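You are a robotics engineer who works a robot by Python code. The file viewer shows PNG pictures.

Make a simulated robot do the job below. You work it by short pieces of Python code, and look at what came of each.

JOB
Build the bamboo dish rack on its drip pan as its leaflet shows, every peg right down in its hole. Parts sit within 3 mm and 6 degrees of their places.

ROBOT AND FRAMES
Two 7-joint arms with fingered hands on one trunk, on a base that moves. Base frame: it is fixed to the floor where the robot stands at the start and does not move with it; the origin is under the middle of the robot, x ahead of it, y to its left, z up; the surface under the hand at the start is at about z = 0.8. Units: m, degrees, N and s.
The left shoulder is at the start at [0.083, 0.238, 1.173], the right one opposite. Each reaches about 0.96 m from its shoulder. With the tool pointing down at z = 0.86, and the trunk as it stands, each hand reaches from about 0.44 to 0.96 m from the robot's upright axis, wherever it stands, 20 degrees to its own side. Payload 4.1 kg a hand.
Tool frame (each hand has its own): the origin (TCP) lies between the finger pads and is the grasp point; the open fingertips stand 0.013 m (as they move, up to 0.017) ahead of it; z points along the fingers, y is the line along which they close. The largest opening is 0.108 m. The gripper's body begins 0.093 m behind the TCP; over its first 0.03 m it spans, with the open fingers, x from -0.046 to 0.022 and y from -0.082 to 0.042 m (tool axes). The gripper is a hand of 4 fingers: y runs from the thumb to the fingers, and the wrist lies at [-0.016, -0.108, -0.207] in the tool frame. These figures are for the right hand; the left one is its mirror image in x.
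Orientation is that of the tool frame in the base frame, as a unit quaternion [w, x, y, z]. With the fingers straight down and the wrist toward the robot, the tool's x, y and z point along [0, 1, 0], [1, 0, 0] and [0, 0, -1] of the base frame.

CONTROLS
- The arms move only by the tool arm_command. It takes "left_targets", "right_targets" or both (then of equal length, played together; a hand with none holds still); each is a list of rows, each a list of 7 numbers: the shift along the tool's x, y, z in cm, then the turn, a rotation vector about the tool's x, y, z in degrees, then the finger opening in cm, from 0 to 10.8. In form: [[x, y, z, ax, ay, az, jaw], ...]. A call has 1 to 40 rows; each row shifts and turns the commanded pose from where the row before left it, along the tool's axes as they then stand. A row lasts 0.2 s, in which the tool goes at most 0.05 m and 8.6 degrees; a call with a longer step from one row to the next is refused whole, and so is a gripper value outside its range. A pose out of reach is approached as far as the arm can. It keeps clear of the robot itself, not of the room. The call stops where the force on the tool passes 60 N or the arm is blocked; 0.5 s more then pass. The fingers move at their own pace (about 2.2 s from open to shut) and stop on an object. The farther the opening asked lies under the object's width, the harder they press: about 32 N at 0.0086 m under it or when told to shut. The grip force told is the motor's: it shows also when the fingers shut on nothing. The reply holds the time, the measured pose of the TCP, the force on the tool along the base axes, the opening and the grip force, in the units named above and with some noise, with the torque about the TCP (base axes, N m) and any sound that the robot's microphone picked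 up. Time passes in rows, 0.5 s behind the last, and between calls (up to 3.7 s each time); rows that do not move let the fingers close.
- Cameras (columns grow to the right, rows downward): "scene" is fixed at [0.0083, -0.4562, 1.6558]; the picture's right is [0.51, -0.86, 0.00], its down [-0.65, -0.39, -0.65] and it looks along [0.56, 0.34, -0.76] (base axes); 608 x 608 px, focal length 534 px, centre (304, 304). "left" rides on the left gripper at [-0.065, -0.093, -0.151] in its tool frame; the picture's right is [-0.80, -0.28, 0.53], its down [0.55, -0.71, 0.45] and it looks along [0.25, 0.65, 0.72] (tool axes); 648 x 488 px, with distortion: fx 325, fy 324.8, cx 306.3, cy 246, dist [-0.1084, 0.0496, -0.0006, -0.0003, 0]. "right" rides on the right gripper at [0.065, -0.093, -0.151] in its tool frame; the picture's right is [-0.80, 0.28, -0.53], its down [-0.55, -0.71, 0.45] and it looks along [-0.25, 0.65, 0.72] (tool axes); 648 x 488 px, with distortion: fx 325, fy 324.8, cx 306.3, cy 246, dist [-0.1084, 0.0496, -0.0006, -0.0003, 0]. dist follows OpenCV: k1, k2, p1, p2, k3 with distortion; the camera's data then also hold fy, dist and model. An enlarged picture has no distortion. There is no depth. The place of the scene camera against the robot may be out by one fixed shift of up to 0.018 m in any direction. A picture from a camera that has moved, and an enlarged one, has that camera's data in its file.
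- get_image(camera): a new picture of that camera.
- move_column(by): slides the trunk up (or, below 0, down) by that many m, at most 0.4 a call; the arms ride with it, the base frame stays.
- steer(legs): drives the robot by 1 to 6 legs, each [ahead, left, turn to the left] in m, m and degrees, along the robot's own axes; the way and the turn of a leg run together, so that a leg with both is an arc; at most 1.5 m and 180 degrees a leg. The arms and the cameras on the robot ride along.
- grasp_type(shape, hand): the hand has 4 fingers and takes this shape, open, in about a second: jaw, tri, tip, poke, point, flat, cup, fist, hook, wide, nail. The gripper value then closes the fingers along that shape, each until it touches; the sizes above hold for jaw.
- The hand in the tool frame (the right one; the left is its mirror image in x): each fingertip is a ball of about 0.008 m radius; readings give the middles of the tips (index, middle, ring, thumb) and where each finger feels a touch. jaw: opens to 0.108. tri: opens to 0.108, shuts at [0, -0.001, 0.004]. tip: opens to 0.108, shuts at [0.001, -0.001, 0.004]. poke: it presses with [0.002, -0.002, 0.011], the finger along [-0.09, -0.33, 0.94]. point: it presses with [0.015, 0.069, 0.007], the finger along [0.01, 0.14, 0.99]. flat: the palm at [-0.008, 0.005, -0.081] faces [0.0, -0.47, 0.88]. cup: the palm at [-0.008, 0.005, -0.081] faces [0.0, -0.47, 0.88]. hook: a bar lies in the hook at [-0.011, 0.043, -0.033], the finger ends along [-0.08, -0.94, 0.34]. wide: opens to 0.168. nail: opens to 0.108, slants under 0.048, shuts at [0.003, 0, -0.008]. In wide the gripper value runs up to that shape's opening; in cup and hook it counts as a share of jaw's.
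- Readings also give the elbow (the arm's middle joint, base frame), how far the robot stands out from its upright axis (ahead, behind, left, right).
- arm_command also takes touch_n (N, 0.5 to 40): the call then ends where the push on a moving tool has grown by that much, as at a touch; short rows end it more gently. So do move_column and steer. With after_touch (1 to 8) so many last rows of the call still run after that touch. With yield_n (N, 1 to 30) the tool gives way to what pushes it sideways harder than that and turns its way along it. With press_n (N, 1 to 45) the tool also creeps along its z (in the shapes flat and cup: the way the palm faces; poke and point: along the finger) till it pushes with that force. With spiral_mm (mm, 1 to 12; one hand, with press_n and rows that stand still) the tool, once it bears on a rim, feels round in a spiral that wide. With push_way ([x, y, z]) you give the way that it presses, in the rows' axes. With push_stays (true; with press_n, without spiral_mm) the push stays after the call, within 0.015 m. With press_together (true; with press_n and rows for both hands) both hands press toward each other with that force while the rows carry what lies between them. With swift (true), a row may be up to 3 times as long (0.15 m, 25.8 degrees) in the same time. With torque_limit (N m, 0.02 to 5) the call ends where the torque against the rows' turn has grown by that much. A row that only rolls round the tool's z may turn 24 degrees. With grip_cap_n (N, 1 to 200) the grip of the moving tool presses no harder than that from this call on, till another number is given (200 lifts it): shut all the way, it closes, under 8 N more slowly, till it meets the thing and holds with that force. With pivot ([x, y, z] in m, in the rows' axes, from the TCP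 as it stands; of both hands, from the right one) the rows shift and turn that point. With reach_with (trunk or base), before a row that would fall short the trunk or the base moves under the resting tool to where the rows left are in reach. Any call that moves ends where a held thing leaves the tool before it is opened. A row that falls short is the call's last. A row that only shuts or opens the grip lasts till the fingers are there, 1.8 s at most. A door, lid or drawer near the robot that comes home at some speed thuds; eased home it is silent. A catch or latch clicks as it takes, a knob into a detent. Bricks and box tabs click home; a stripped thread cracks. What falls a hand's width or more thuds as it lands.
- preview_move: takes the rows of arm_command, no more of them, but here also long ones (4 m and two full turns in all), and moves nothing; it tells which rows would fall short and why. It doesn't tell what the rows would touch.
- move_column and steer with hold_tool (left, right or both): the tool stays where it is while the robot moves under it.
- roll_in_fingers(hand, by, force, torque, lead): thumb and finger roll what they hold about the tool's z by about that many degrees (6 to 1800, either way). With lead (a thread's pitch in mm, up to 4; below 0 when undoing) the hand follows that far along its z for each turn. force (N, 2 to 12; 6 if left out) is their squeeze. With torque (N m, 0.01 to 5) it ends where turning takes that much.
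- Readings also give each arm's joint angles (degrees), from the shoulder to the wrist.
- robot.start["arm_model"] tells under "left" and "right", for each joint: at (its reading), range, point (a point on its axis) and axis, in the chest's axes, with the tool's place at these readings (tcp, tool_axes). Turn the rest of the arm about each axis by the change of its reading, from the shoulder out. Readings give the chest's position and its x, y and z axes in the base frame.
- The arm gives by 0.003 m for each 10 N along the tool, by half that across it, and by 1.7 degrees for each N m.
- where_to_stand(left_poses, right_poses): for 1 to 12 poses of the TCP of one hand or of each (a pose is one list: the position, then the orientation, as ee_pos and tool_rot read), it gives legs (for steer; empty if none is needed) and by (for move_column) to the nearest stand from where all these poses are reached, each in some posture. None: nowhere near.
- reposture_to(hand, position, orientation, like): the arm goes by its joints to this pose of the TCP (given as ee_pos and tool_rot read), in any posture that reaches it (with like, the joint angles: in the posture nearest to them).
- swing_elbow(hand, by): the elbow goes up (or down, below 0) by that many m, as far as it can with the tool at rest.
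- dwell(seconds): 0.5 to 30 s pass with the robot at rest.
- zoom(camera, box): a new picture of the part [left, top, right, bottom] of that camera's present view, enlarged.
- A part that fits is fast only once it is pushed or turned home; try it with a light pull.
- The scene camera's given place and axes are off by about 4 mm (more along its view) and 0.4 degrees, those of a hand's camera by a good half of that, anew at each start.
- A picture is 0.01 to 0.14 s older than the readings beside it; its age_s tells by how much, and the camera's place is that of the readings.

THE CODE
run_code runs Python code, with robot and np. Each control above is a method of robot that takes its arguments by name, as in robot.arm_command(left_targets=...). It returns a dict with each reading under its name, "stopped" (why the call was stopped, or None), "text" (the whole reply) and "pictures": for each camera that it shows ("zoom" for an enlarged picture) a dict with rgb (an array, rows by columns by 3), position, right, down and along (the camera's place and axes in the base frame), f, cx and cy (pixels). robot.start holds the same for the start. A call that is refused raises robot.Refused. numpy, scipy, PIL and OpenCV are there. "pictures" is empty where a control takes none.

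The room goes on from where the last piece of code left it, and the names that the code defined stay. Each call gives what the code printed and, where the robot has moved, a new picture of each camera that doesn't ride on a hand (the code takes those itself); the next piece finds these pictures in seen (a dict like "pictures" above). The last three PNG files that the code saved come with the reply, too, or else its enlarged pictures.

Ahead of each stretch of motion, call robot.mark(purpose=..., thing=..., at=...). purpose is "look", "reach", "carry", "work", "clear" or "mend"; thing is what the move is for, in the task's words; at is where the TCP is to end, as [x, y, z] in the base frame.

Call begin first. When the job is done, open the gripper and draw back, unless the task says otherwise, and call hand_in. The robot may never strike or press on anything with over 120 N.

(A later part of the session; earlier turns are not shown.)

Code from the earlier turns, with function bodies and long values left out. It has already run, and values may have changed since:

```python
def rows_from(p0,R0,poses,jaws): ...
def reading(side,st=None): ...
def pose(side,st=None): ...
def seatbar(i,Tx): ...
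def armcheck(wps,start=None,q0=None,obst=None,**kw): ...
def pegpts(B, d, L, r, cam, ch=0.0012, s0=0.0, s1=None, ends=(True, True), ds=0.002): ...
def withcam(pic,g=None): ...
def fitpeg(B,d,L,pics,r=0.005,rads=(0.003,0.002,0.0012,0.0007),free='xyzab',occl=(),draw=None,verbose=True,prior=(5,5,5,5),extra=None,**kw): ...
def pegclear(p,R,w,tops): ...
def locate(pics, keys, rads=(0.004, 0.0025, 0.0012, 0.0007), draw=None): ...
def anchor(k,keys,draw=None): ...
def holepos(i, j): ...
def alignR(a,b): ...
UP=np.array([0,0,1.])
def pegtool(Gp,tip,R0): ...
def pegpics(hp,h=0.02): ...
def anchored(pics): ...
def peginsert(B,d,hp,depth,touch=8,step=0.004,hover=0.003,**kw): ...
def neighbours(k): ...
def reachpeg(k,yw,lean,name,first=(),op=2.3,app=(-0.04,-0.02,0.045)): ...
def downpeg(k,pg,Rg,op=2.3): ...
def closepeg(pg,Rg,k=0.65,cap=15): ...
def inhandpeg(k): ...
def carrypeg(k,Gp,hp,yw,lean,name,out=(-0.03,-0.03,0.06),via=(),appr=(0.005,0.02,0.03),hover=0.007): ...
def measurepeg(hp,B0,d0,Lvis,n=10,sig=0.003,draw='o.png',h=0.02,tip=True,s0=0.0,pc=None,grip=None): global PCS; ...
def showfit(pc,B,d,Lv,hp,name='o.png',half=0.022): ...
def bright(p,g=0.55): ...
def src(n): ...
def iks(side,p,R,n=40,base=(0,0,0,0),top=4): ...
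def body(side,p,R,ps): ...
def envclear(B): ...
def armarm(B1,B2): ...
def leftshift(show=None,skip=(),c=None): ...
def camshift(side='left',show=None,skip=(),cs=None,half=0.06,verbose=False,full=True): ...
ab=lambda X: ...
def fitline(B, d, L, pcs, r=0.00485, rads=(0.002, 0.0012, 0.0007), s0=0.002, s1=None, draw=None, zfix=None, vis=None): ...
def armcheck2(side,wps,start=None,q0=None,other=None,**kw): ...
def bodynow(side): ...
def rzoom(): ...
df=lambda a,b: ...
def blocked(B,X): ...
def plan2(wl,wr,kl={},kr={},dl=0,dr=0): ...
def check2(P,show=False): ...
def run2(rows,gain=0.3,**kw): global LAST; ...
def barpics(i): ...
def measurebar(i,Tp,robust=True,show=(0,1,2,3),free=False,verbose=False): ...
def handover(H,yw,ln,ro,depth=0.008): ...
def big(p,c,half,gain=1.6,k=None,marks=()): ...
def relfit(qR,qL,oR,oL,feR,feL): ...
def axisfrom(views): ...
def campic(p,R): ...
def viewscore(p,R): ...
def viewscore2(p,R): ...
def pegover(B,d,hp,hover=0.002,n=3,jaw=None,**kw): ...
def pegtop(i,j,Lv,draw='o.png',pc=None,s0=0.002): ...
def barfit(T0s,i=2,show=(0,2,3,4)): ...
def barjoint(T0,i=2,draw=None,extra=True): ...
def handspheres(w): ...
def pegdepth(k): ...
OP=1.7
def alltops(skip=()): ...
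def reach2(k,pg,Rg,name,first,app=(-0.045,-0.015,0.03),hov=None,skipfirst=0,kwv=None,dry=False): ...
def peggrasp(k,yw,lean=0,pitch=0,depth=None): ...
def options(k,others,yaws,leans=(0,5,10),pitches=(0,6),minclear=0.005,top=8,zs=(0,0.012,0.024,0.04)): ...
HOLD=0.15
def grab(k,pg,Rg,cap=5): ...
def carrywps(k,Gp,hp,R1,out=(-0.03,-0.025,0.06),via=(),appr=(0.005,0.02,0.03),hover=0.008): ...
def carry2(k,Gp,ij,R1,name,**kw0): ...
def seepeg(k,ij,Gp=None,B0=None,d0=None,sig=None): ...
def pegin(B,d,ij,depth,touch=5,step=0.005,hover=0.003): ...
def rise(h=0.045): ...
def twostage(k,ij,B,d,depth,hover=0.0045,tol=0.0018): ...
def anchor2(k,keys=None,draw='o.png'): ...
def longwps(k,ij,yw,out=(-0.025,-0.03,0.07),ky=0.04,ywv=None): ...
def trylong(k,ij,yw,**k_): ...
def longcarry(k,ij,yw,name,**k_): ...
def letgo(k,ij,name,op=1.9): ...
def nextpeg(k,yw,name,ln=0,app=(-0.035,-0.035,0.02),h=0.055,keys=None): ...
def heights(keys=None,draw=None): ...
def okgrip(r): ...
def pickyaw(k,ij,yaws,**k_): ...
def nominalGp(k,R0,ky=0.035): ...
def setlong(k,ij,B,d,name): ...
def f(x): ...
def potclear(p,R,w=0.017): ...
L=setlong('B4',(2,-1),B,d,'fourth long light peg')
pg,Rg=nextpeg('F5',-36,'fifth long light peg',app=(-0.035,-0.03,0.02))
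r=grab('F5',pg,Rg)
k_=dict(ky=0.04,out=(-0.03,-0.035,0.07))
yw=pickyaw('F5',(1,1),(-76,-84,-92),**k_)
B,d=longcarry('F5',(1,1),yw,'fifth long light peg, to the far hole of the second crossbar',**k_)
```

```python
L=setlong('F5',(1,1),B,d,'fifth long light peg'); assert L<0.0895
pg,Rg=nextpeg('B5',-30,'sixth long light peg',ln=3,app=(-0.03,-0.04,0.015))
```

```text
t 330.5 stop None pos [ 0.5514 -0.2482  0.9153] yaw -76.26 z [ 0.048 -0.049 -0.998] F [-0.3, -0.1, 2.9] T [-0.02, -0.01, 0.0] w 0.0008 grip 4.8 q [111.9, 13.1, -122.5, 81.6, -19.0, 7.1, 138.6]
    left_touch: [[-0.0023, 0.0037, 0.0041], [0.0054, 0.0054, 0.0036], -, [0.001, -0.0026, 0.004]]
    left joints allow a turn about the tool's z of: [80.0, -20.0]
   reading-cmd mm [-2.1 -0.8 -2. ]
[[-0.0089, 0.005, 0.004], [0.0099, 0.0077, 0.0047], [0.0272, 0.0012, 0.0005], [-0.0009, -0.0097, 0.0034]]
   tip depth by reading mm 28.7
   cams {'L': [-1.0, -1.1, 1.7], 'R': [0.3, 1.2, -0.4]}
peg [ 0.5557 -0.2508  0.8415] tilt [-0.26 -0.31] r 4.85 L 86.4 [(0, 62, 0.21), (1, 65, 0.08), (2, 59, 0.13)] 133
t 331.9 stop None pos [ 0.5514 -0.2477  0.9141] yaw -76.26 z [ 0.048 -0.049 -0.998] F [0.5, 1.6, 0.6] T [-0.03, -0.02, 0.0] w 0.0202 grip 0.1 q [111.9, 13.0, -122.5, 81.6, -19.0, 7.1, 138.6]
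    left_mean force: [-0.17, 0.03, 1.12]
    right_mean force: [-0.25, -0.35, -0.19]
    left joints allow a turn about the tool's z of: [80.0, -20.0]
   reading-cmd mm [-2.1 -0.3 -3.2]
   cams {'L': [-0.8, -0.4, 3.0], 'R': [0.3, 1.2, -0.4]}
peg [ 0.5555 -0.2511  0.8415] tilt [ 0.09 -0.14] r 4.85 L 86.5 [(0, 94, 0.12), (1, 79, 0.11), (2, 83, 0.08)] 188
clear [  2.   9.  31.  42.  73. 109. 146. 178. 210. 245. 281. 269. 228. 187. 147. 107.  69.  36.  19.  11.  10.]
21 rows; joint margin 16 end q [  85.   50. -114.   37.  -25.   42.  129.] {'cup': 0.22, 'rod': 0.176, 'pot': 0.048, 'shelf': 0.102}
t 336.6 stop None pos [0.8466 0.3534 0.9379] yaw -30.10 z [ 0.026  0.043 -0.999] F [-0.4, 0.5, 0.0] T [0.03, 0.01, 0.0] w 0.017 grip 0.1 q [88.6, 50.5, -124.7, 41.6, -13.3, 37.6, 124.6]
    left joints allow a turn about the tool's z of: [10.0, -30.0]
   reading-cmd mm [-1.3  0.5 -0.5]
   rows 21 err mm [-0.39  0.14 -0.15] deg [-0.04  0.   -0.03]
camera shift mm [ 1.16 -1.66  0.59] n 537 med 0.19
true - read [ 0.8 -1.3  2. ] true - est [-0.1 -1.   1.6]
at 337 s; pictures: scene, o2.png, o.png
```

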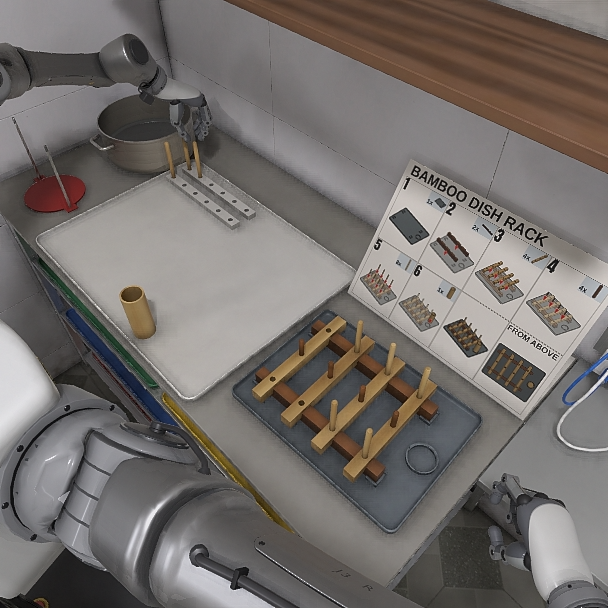

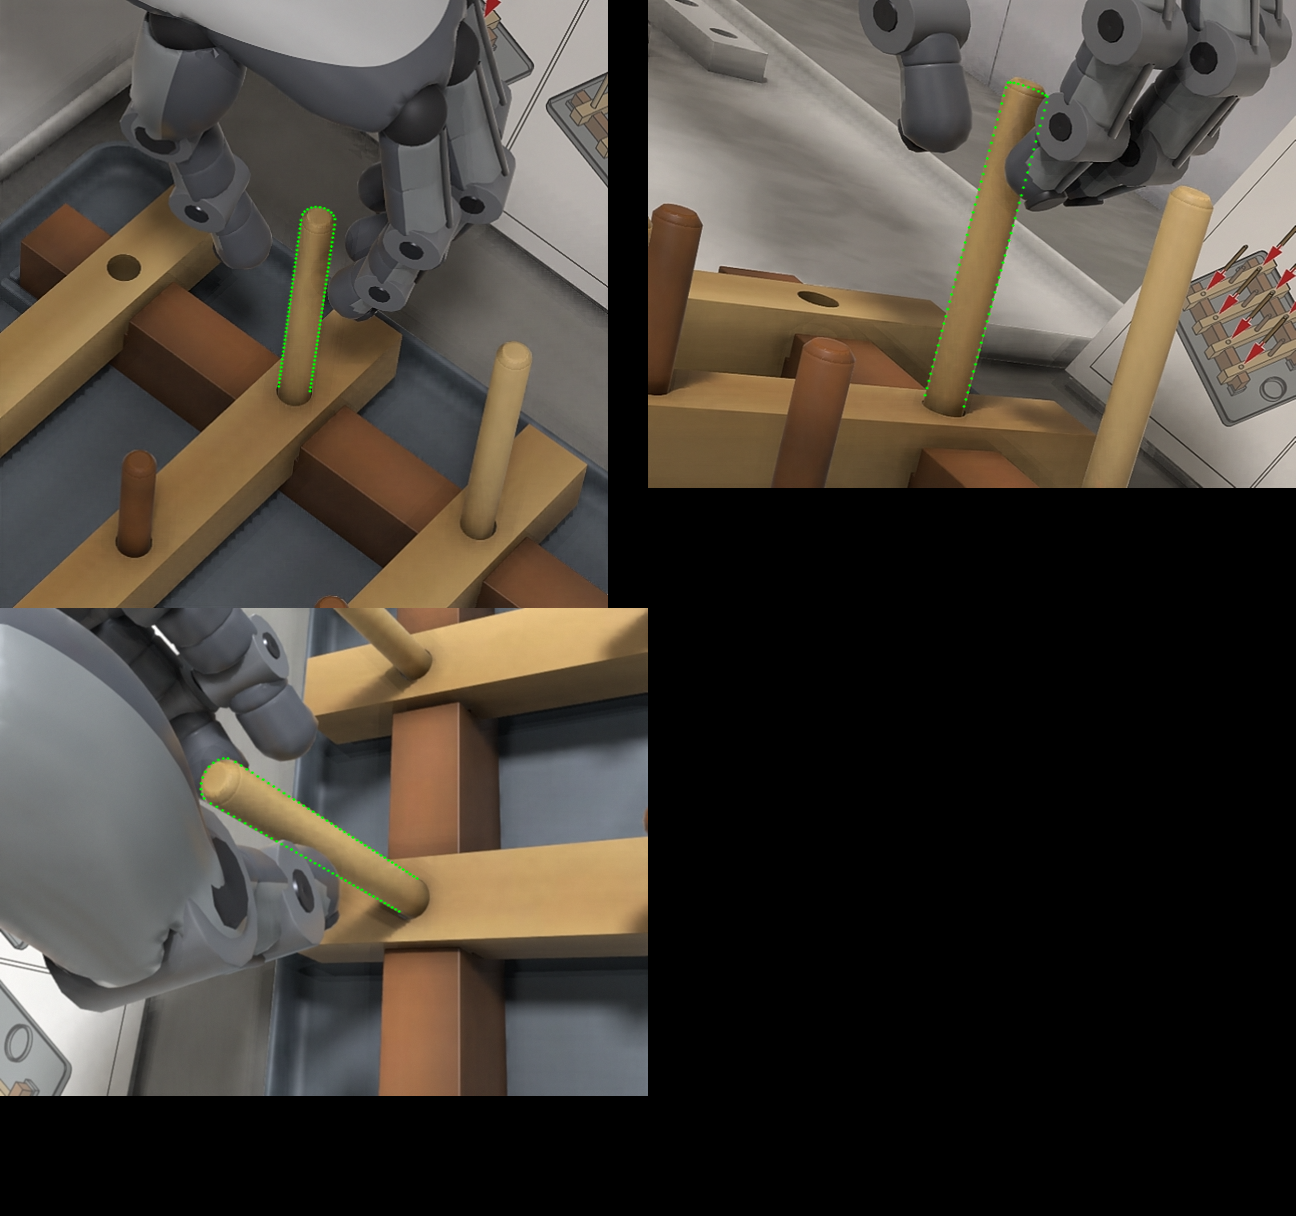

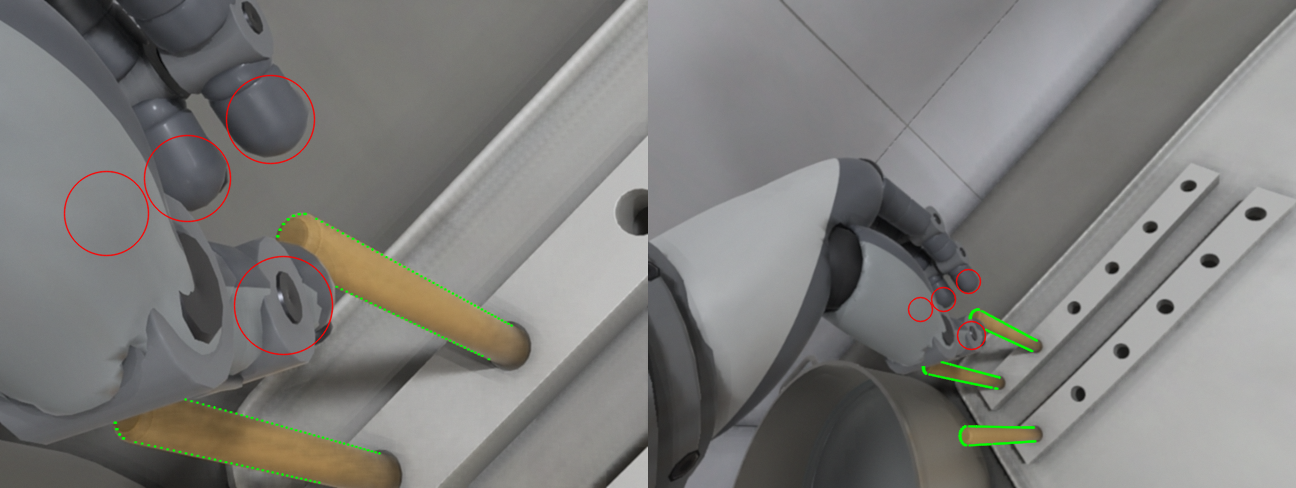

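```python
r=grab('B5',pg,Rg); assert okgrip(r)
k_=dict(ky=0.045,out=(-0.028,-0.04,0.065))
yw=pickyaw('B5',(1,-1),(-88,-95,-102),**k_)
B,d=longcarry('B5',(1,-1),yw,'sixth long light peg, to the near hole of the second crossbar',**k_)
```

```text
t 339.4 stop None pos [0.8473 0.3532 0.9057] yaw -30.10 z [ 0.027  0.045 -0.999] F [-0.1, 0.8, 0.8] T [-0.01, 0.0, 0.02] w 0.0021 grip 4.2 q [85.5, 49.3, -123.4, 40.4, -12.6, 36.0, 122.7]
    left_mean force: [-0.31, 0.11, 0.03]
    left_touch: [[-0.0047, 0.0052, 0.0049], [0.0047, 0.0062, 0.0039], -, [-0.0009, -0.0034, 0.0037]]
    right_mean force: [-0.16, -0.32, 0.02]
    left joints allow a turn about the tool's z of: [10.0, -30.0]
   reading-cmd mm [-0.6  0.3 -3.7]
[[-0.0096, 0.0078, 0.0049], [0.0104, 0.0081, 0.0038], [0.0275, 0.0035, -0.0002], [-0.0008, -0.0093, 0.0026]]
neighbour clearance 0.026
(1, -1) -88 {'ky': 0.045, 'out': (-0.028, -0.04, 0.065)} every row is in reach
23 rows; joint margin 25 end q [ 122.   18. -121.  107.  -19.   -1.  136.] {'cup': 0.127, 'shelf': 0.083}
clear 0.0129 0.0306
t 344.5 stop None pos [ 0.4042 -0.2158  0.9511] yaw -88.20 z [ 0.029 -0.042 -0.999] F [0.6, -0.3, 0.1] T [0.02, -0.01, -0.01] w 0.0011 grip 5.3 q [122.5, 18.5, -120.9, 107.1, -24.6, -1.2, 142.1]
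    left_touch: [[-0.0048, 0.0044, 0.0034], [0.0041, 0.0047, 0.004], -, [-0.0007, -0.0026, 0.0029]]
    left joints allow a turn about the tool's z of: [170.0, -20.0]
   reading-cmd mm [-2.9  1.3 -3.7]
   rows 23 err mm [-0.86  0.38 -1.11] deg [ 0.04 -0.02 -0.05]
[[-0.0088, 0.0076, 0.0049], [0.0086, 0.0082, 0.0036], [0.0274, 0.0018, -0.0003], [-0.0008, -0.0093, 0.0026]]
   cams {'L': [-0.3, -0.8, 2.6], 'R': [0.3, 1.1, -0.6]}
peg [ 0.4087 -0.2223  0.8495] tilt [-1.41  2.  ] r 4.85 L 70.0 [(0, 77, 0.15), (1, 77, 0.12), (2, 77, 0.12)] 177
   tip - hole mm (a,b,z) [-0.07 -2.24  7.96] tilt (a,b) [-1.8   1.66] sup 7.44
   in tool [  1.5   2.3 101.9] [ 0.004  0.007 -1.   ]
at 344 s; pictures: scene, o.png
```

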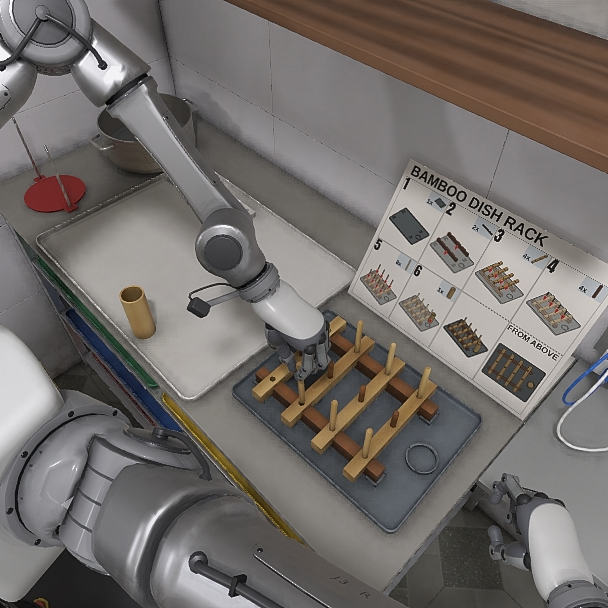

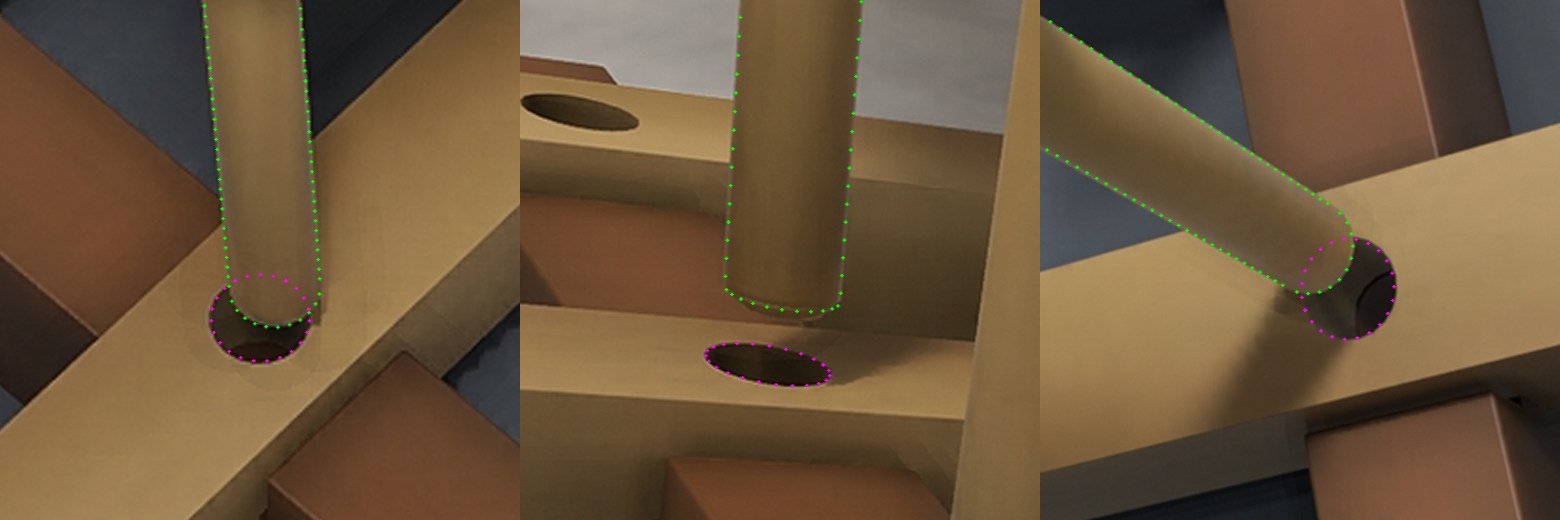

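```python
L=setlong('B5',(1,-1),B,d,'sixth long light peg'); assert L<0.0895
pg,Rg=nextpeg('F6',-35,'seventh long light peg',ln=0,app=(-0.035,-0.035,0.018))
```

```text
t 346.9 stop None pos [ 0.41   -0.2191  0.9149] yaw -87.94 z [ 0.006 -0.01  -1.   ] F [0.0, -0.2, 2.2] T [0.01, -0.02, -0.03] w 0.0017 grip 5.0 q [119.1, 15.2, -122.1, 103.4, -23.7, -0.3, 140.5]
    left_touch: [[-0.0047, 0.0052, 0.0043], [0.005, 0.0044, 0.0024], -, [0.0002, -0.0012, 0.003]]
    left joints allow a turn about the tool's z of: [160.0, -20.0]
   reading-cmd mm [ 0.7 -0.9 -1.2]
[[-0.0088, 0.0076, 0.0049], [0.0105, 0.0082, 0.0037], [0.0274, 0.0018, -0.0003], [-0.0015, -0.008, 0.0026]]
   tip depth by reading mm 28.2
   cams {'L': [-0.5, -1.4, 1.2], 'R': [0.6, 1.0, -0.6]}
peg [ 0.4098 -0.2203  0.8415] tilt [ 1.35 -1.9 ] r 4.85 L 86.6 [(0, 60, 0.23), (1, 64, 0.14), (2, 63, 0.13)] 129
t 348.0 stop None pos [ 0.4088 -0.218   0.9144] yaw -87.94 z [ 0.004 -0.01  -1.   ] F [-0.5, 0.4, 0.5] T [0.0, -0.02, 0.01] w 0.0224 grip 0.0 q [119.1, 15.1, -122.2, 103.4, -23.8, -0.4, 140.5]
    left_mean force: [-0.08, 0.46, 1.07]
    right_mean force: [-0.06, -0.07, 0.22]
    left joints allow a turn about the tool's z of: [160.0, -20.0]
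   reading-cmd mm [-0.5  0.2 -1.7]
   cams {'L': [0.8, -1.0, 1.6], 'R': [0.4, 1.1, -0.7]}
peg [ 0.4089 -0.22    0.8415] tilt [-0.27 -0.83] r 4.85 L 86.7 [(0, 89, 0.09), (1, 68, 0.08), (2, 95, 0.12)] 202
clear [  3.   7.  29.  41.  72.  83.  99. 125. 156. 190. 226. 264. 302. 266. 226. 185. 145. 106.  68.  35.  19.  11.  11.]
23 rows; joint margin 16 end q [  82.   57. -110.   38.  -22.   49.  118.] {'cup': 0.139, 'rod': 0.142, 'pot': -0.0, 'shelf': 0.116}
t 353.1 stop None pos [0.8107 0.4116 0.9339] yaw -34.97 z [ 0.001 -0.006 -1.   ] F [-0.4, 0.4, -0.6] T [0.0, -0.02, -0.03] w 0.018 grip 0.1 q [85.6, 57.3, -121.1, 42.4, -9.9, 45.1, 113.6]
    left joints allow a turn about the tool's z of: [10.0, -40.0]
   reading-cmd mm [-0.7  0.8 -4.5]
   rows 23 err mm [-0.22  0.25 -1.35] deg [-0.11 -0.02  0.01]
camera shift mm [ 0.44 -0.91  0.82] n 348 med 0.16
true - read [0.2 0.5 3.8] true - est [-0.3  1.1  0.7]
at 353 s; pictures: scene, o2.png, o.png
```

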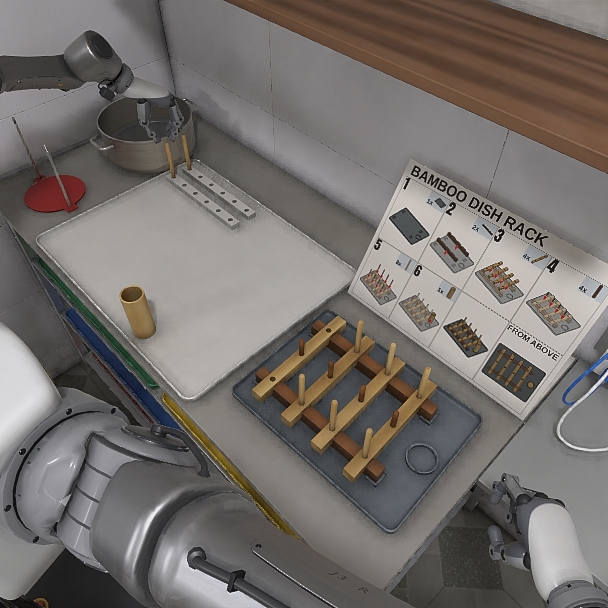

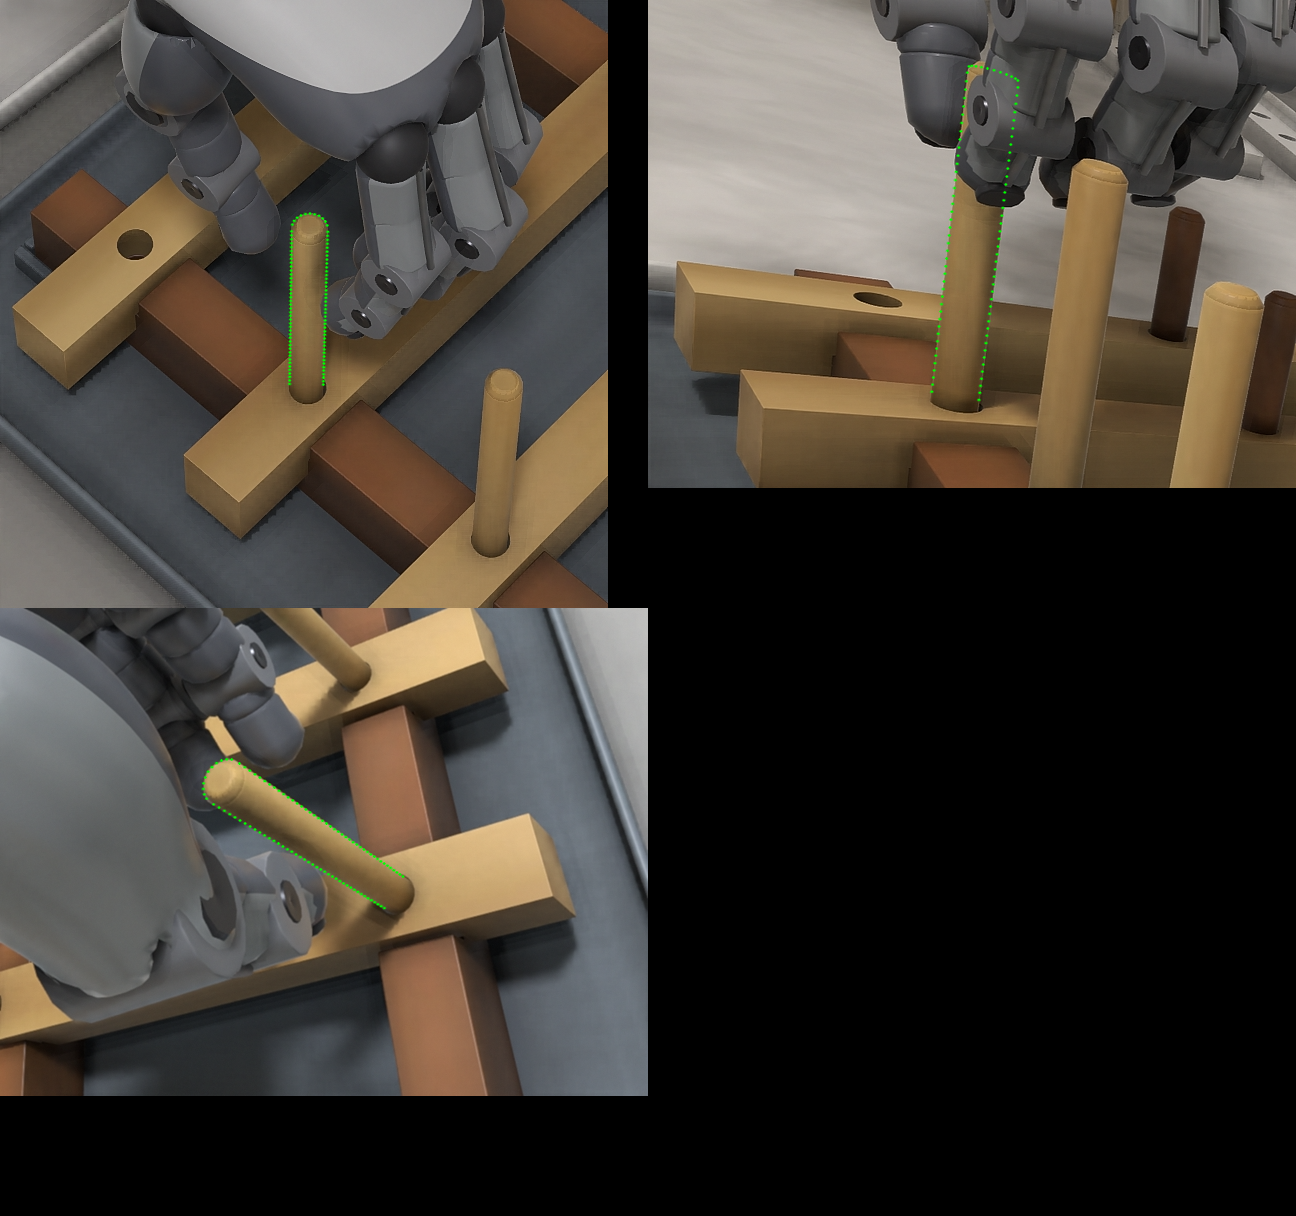

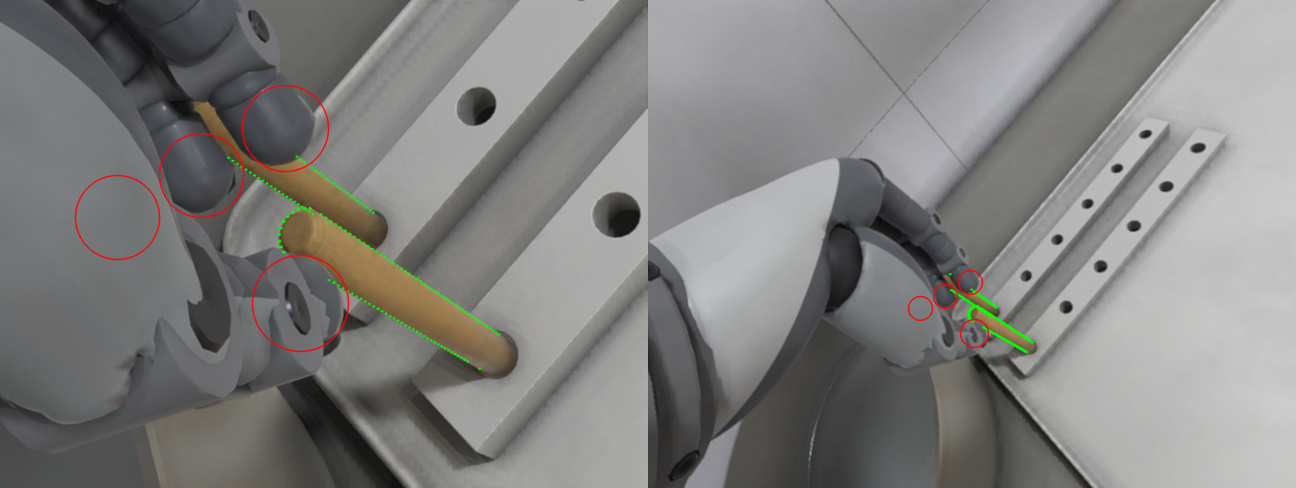

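```python
print('pot',potclear(pg,Rg))
r=grab('F6',pg,Rg); assert okgrip(r)
k_=dict(ky=0.035,out=(-0.03,-0.035,0.065))
yw=pickyaw('F6',(0,1),(-72,-80,-88),**k_)
B,d=longcarry('F6',(0,1),yw,'seventh long light peg, to the far hole of the first crossbar',**k_)
```

```text
pot 0.0241934059885942
t 355.9 stop None pos [0.8134 0.4107 0.906 ] yaw -34.82 z [-0.001 -0.003 -1.   ] F [-0.1, 0.3, 0.4] T [-0.01, 0.04, 0.02] w 0.003 grip 4.2 q [82.6, 55.9, -119.9, 41.2, -9.1, 43.7, 111.9]
    left_mean force: [-0.09, 0.09, -0.03]
    left_touch: [[-0.0035, 0.0049, 0.0035], [0.0057, 0.006, 0.0043], -, [0.0012, -0.0023, 0.0029]]
    right_mean force: [-0.05, 0.12, 0.12]
    left joints allow a turn about the tool's z of: [10.0, -40.0]
   reading-cmd mm [ 2.  -0.1 -3.4]
[[-0.0093, 0.0073, 0.0041], [0.0091, 0.0105, 0.0047], [0.028, 0.0039, 0.0003], [-0.0003, -0.0093, 0.0024]]
neighbour clearance 0.027
(0, 1) -72 {'ky': 0.035, 'out': (-0.03, -0.035, 0.065)} every row is in reach
21 rows; joint margin 24 end q [ 115.   23. -123.   88.  -19.   11.  140.] {'cup': 0.21, 'shelf': 0.092}
clear 0.0179 0.0419
t 360.7 stop None pos [ 0.5689 -0.1819  0.9516] yaw -71.92 z [ 0.01  -0.037 -0.999] F [-0.2, 1.0, 0.4] T [-0.02, -0.04, 0.03] w 0.0034 grip 5.2 q [114.4, 23.1, -122.8, 88.2, -22.5, 10.4, 143.1]
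    left_touch: [[-0.0034, 0.0051, 0.003], [0.0062, 0.0045, 0.0043], -, [0.0009, -0.0022, 0.0033]]
    left joints allow a turn about the tool's z of: [100.0, -30.0]
   reading-cmd mm [ 1.1 -2.2 -3.3]
   rows 21 err mm [ 0.32 -0.67 -0.98] deg [-0.06  0.02  0.02]
[[-0.0093, 0.0073, 0.0041], [0.0096, 0.0093, 0.0044], [0.028, 0.0039, 0.0003], [-0.0008, -0.008, 0.0035]]
   cams {'L': [0.5, -1.2, 2.4], 'R': [0.5, 1.3, -0.6]}
peg [ 0.5713 -0.1844  0.8502] tilt [ 0.28 -0.56] r 4.85 L 70.0 [(0, 77, 0.18), (1, 77, 0.05), (2, 75, 0.13)] 175
   tip - hole mm (a,b,z) [ 0.89 -1.89  8.75] tilt (a,b) [ 0.39 -0.49] sup 7.56
   in tool [  1.7  -0.7 101.4] [-0.     0.049 -0.999]
at 361 s; pictures: scene, o.png
```

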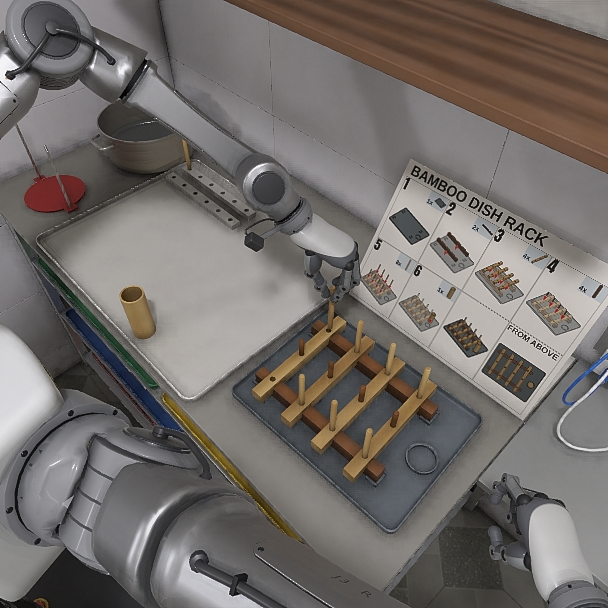

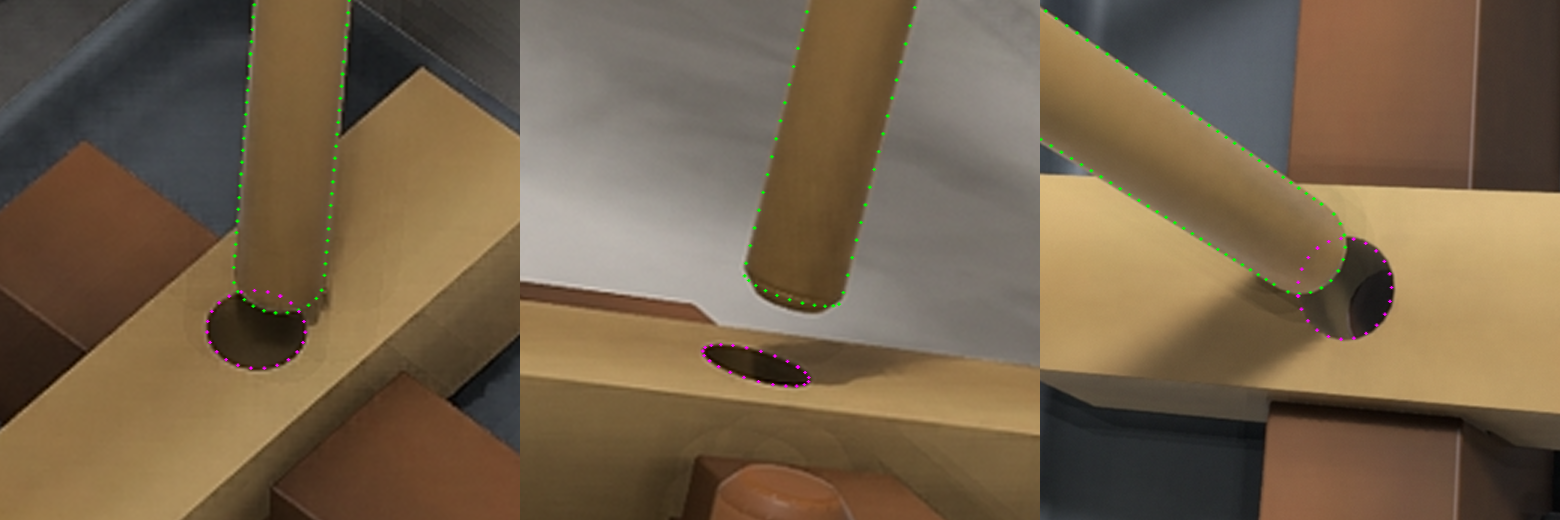

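```python
L=setlong('F6',(0,1),B,d,'seventh long light peg'); assert L<0.0895
pg,Rg=peggrasp('B6',-21,5); print('pot',potclear(pg,Rg))
pg,Rg=nextpeg('B6',-21,'eighth long light peg',ln=5,app=(-0.03,-0.04,0.015))
```

```text
t 363.2 stop None pos [ 0.5682 -0.1783  0.9131] yaw -71.92 z [ 0.015 -0.042 -0.999] F [0.7, -0.3, 0.7] T [-0.04, 0.01, 0.03] w 0.0013 grip 5.0 q [110.6, 21.9, -123.5, 87.8, -23.2, 7.0, 141.4]
    left_touch: [[-0.0025, 0.0059, 0.0041], [0.0057, 0.0052, 0.0032], -, [0.0005, -0.0016, 0.004]]
    left joints allow a turn about the tool's z of: [100.0, -30.0]
   reading-cmd mm [ 1.  -1.  -2.2]
[[-0.0093, 0.0073, 0.0041], [0.0096, 0.0093, 0.0044], [0.028, 0.0039, 0.0003], [-0.0008, -0.008, 0.0035]]
   tip depth by reading mm 29.8
   cams {'L': [-0.3, -0.9, 2.8], 'R': [0.3, 1.2, -0.7]}
peg [ 0.5711 -0.1826  0.8415] tilt [0.7  0.44] r 4.85 L 86.1 [(0, 65, 0.15), (1, 60, 0.06), (2, 52, 0.1)] 136
t 364.6 stop None pos [ 0.567  -0.1791  0.9131] yaw -71.92 z [ 0.015 -0.042 -0.999] F [0.8, 0.2, -0.3] T [0.01, -0.03, 0.02] w 0.0186 grip 0.1 q [110.6, 21.9, -123.5, 87.8, -23.2, 7.0, 141.4]
    left_mean force: [-0.1, 0.07, 0.45]
    right_mean force: [-0.06, -0.02, -0.05]
    left joints allow a turn about the tool's z of: [100.0, -30.0]
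   reading-cmd mm [-0.2 -1.8 -2.2]
   cams {'L': [-0.5, 0.5, 3.5], 'R': [0.2, 1.2, -0.6]}
peg [ 0.5707 -0.1828  0.8415] tilt [0.11 0.09] r 4.85 L 85.8 [(0, 93, 0.16), (1, 80, 0.06), (2, 85, 0.13)] 194
pot 0.0212431616292715
clear [  0.   5.  29.  40.  70. 105. 141. 179. 217. 255. 294. 256. 216. 177. 138. 100.  64.  33.  17.  11.  10.]
21 rows; joint margin 14 end q [  85.   50. -117.   32.  -27.   40.  136.] {'cup': 0.214, 'rod': 0.169, 'pot': 0.005, 'shelf': 0.103}
t 369.3 stop None pos [0.8593 0.3964 0.9401] yaw -20.85 z [ 0.026  0.086 -0.996] F [-0.1, -0.6, -0.1] T [-0.01, 0.04, 0.01] w 0.0177 grip 0.0 q [87.2, 50.2, -123.5, 35.5, -20.4, 37.4, 134.4]
    left joints allow a turn about the tool's z of: [10.0, -20.0]
   reading-cmd mm [-0.1 -0.5  1.7]
   rows 21 err mm [-0.04 -0.16  0.51] deg [0.07 0.09 0.04]
camera shift mm [ 2.07 -1.61 -1.24] n 232 med 0.12
true - read [ 1.1 -0.3 -0.1] true - est [ 1.  -0.6  1.1]
at 369 s; pictures: scene, o2.png, o.png
```

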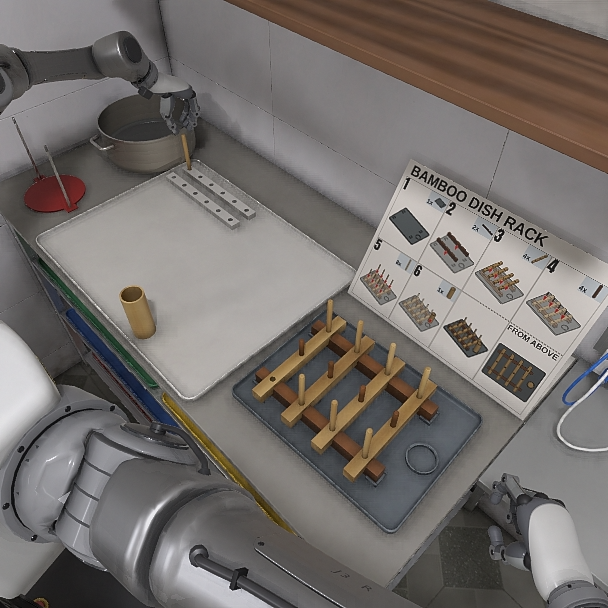

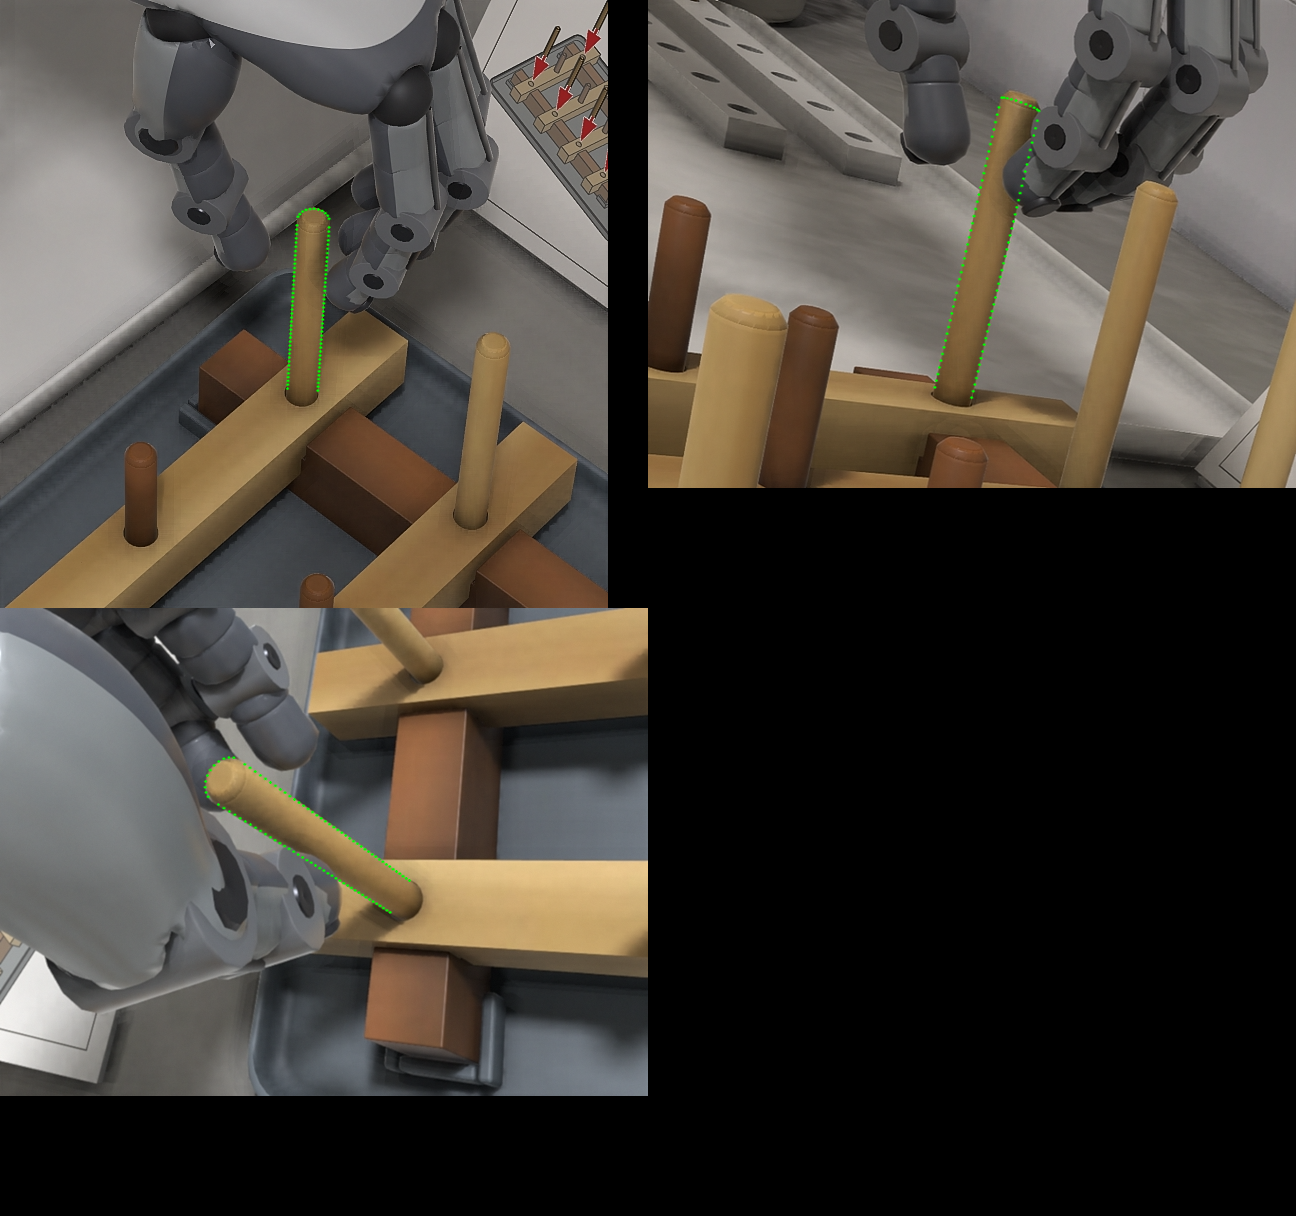

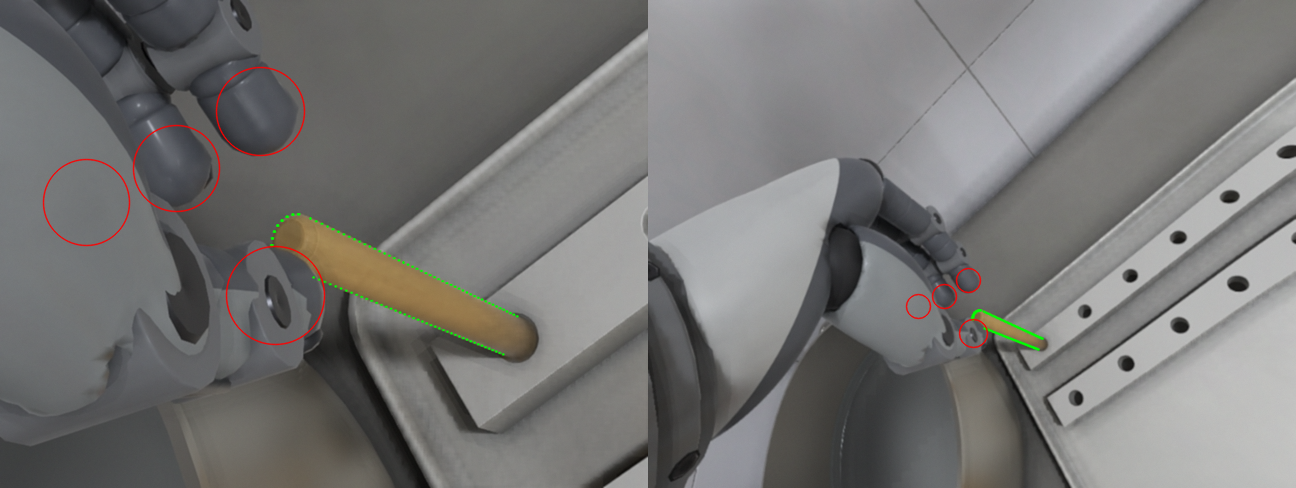

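```python
print(robot.preview_move(left_targets=rows_from(*pose('left'),[(pg,Rg)],[OP]))['text'].split('\n')[0])
r=grab('B6',pg,Rg); assert okgrip(r)
k_=dict(ky=0.035,out=(-0.03,-0.04,0.065))
yw=pickyaw('B6',(0,-1),(-85,-92,-100),**k_)
B,d=longcarry('B6',(0,-1),yw,'eighth long light peg, to the near hole of the first crossbar',**k_)
```

```text
every row is in reach
t 372.0 stop None pos [0.8585 0.3967 0.9086] yaw -20.96 z [ 0.029  0.085 -0.996] F [0.1, -0.1, -0.4] T [-0.01, 0.01, 0.02] w 0.0021 grip 3.6 q [84.1, 49.2, -122.2, 34.5, -19.7, 35.6, 132.7]
    left_mean force: [-0.1, -0.11, -0.16]
    left_touch: [[-0.0041, 0.0058, 0.0029], [0.005, 0.0063, 0.0027], -, [-0.0003, -0.0007, 0.0028]]
    right_mean force: [0.26, 0.02, 0.11]
    left joints allow a turn about the tool's z of: [10.0, -20.0]
   reading-cmd mm [-0.9 -0.2 -0.8]
[[-0.0094, 0.0089, 0.0041], [0.0101, 0.0092, 0.0031], [0.028, 0.0036, 0.0004], [-0.0005, -0.0075, 0.0035]]
neighbour clearance 0.027
(0, -1) -85 {'ky': 0.035, 'out': (-0.03, -0.04, 0.065)} every row is in reach
23 rows; joint margin 19 end q [ 122.   27. -125.  114.  -24.   -4.  138.] {'cup': 0.119, 'shelf': 0.085}
clear 0.0531 0.0617
t 377.1 stop None pos [ 0.4206 -0.1459  0.9512] yaw -85.11 z [ 0.043 -0.028 -0.999] F [0.1, -0.1, 0.0] T [-0.03, 0.0, -0.01] w 0.0013 grip 4.7 q [122.6, 26.0, -125.2, 112.5, -38.6, -2.7, 152.4]
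    left_touch: [[-0.0037, 0.0048, 0.0043], [0.0051, 0.007, 0.0042], -, [-0.0002, -0.0007, 0.0029]]
    left joints allow a turn about the tool's z of: [360.0, -30.0]
   reading-cmd mm [-1.   0.9 -3.6]
   rows 23 err mm [-0.29  0.27 -1.07] deg [ 0.05  0.05 -0.02]
[[-0.0089, 0.0081, 0.0044], [0.0096, 0.0098, 0.0045], [0.028, 0.0036, 0.0004], [-0.0008, -0.0066, 0.003]]
   cams {'L': [-0.5, -1.1, 2.5], 'R': [0.5, 1.1, -0.8]}
peg [ 0.4244 -0.1452  0.8488] tilt [-0.53 -3.91] r 4.85 L 70.0 [(0, 77, 0.12), (1, 77, 0.08), (2, 77, 0.11)] 186
   tip - hole mm (a,b,z) [-0.91  5.9   7.35] tilt (a,b) [ 0.31 -3.93] sup 7.84
   in tool [ -0.3  -3.6 102.4] [ 0.025  0.099 -0.995]
at 377 s; pictures: scene, o.png
```

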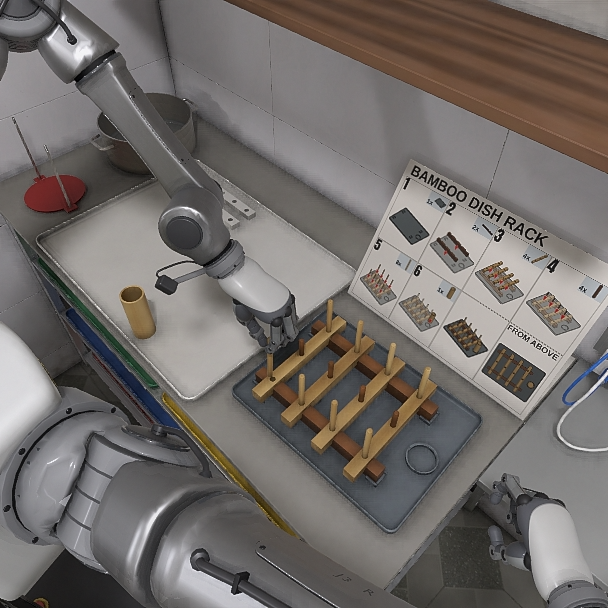

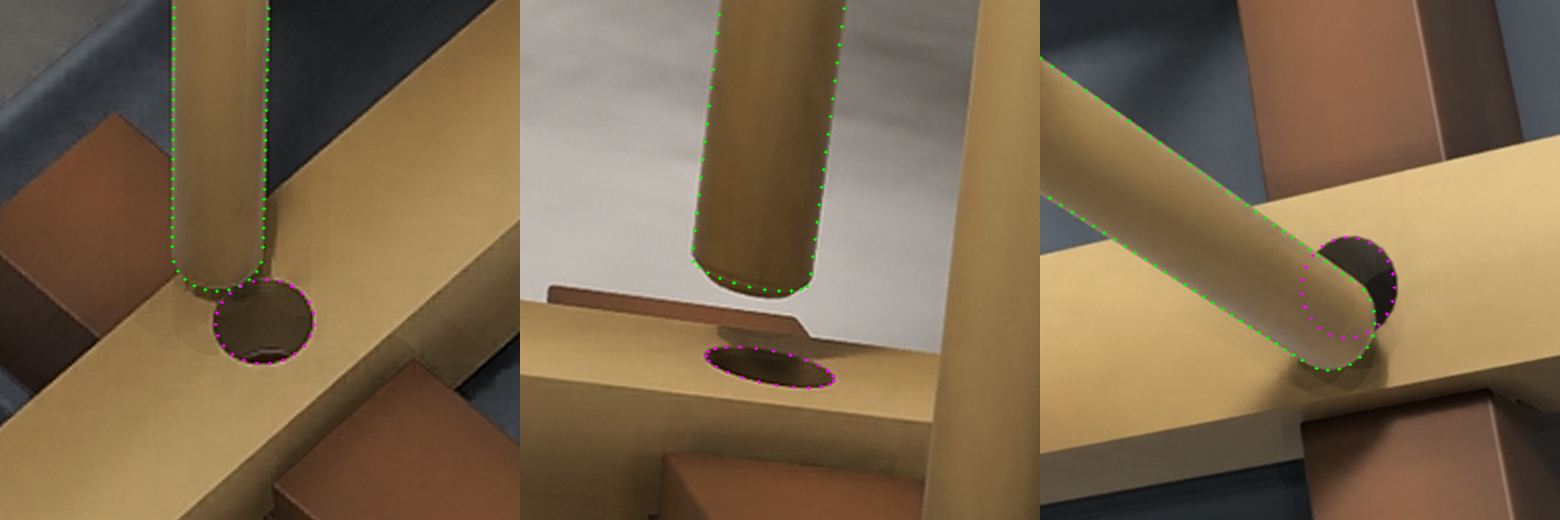

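```python
hp=holepos(0,-1); pegover(B,d,hp,0.0045,n=4,jaw=HOLD)
B,d=seepeg('B6',(0,-1),B0=hp+[0,0,0.0045],d0=UP,sig=0.0015)
assert np.linalg.norm((B-hp)[:2])<0.0025 and abs((B-hp)[2]-0.0045)<0.0025
z0=reading('left')[0][2]; r=pegin(B,d,(0,-1),0.0298,touch=3.5,hover=0.0022); dep=z0-reading('left')[0][2]-(B-hp)[2]
top,L=pegtop(0,-1,0.087,draw='o2.png'); assert dep>0.0255 and 0.083<L<0.0895,(dep,L)
L=letgo('B6',(0,-1),'eighth long light peg')
```

```text
t 378.0 stop None pos [ 0.4215 -0.1449  0.9485] yaw -85.04 z [ 0.04  -0.094 -0.995] F [-0.3, -0.8, 0.3] T [0.0, 0.03, 0.03] w 0.0013 grip 4.7 q [119.4, 27.9, -124.5, 113.6, -40.2, -5.7, 151.2]
    left_touch: [[-0.0037, 0.0054, 0.0039], [0.005, 0.0073, 0.0042], -, [0.0003, -0.0011, 0.0026]]
    left joints allow a turn about the tool's z of: [360.0, -40.0]
   reading-cmd mm [-0.4  0.4 -2.2]
   cams {'L': [-1.2, -1.9, 2.2], 'R': [0.5, 1.2, -0.8]}
peg [ 0.4235 -0.1501  0.8464] tilt [-0.23 -0.36] r 4.85 L 70.0 [(0, 76, 0.3), (1, 77, 0.1), (2, 77, 0.16)] 155
   tip - hole mm (a,b,z) [-0.78  0.99  4.9 ] tilt (a,b) [-0.15 -0.4 ] sup 7.53
   in tool [ -1.7  -4.6 102.1] [ 0.027  0.103 -0.994]
t 380.7 stop stopped in row 10 (left hand): the force on the tool changed by as much as was asked; the commanded pose now lies on the row's line, as far along as the tool got pos [ 0.4224 -0.1464  0.9171] yaw -85.04 z [ 0.037 -0.104 -0.994] F [-0.2, -0.5, -0.5] T [0.02, -0.01, -0.04] w 0.0012 grip 5.4 q [115.5, 25.7, -125.8, 112.1, -40.5, -8.8, 149.1]
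    left_touch: [[-0.0038, 0.0057, 0.0037], [0.0048, 0.0069, 0.0041], -, [-0.0002, -0.0008, 0.0032]]
    left joints allow a turn about the tool's z of: [360.0, -40.0]
    stopped in row 10 (left hand): the force on the tool changed by as much as was asked; the commanded pose now lies on the row's line, as far along as the tool got
   reading-cmd mm [-0.5 -0.6  1.1]
[[-0.0089, 0.0081, 0.0044], [0.0098, 0.0105, 0.0038], [0.028, 0.0036, 0.0004], [-0.0008, -0.0066, 0.003]]
   tip depth by reading mm 26.5
   cams {'L': [0.8, 0.4, 2.5], 'R': [0.4, 1.1, -0.8]}
peg [ 0.4243 -0.1517  0.8415] tilt [ 0.71 -0.82] r 4.85 L 87.0 [(0, 50, 0.13), (1, 69, 0.09), (2, 60, 0.16)] 136
t 381.7 stop None pos [ 0.4221 -0.1463  0.9172] yaw -85.04 z [ 0.037 -0.104 -0.994] F [-0.3, 0.4, -0.2] T [0.01, -0.01, -0.02] w 0.0205 grip 0.0 q [115.5, 25.7, -125.8, 112.1, -40.5, -8.8, 149.1]
    left_mean force: [0.17, 0.09, 0.05]
    right_mean force: [-0.16, 0.26, 0.14]
    left joints allow a turn about the tool's z of: [360.0, -40.0]
   reading-cmd mm [-0.3  0.1  0.1]
   cams {'L': [0.6, 0.2, 2.5], 'R': [0.4, 1.1, -0.8]}
peg [ 0.424  -0.1515  0.8415] tilt [-0.27  0.07] r 4.85 L 86.8 [(0, 84, 0.15), (1, 61, 0.12), (2, 88, 0.18)] 158
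at 382 s; pictures: scene, o.png, o2.png
```

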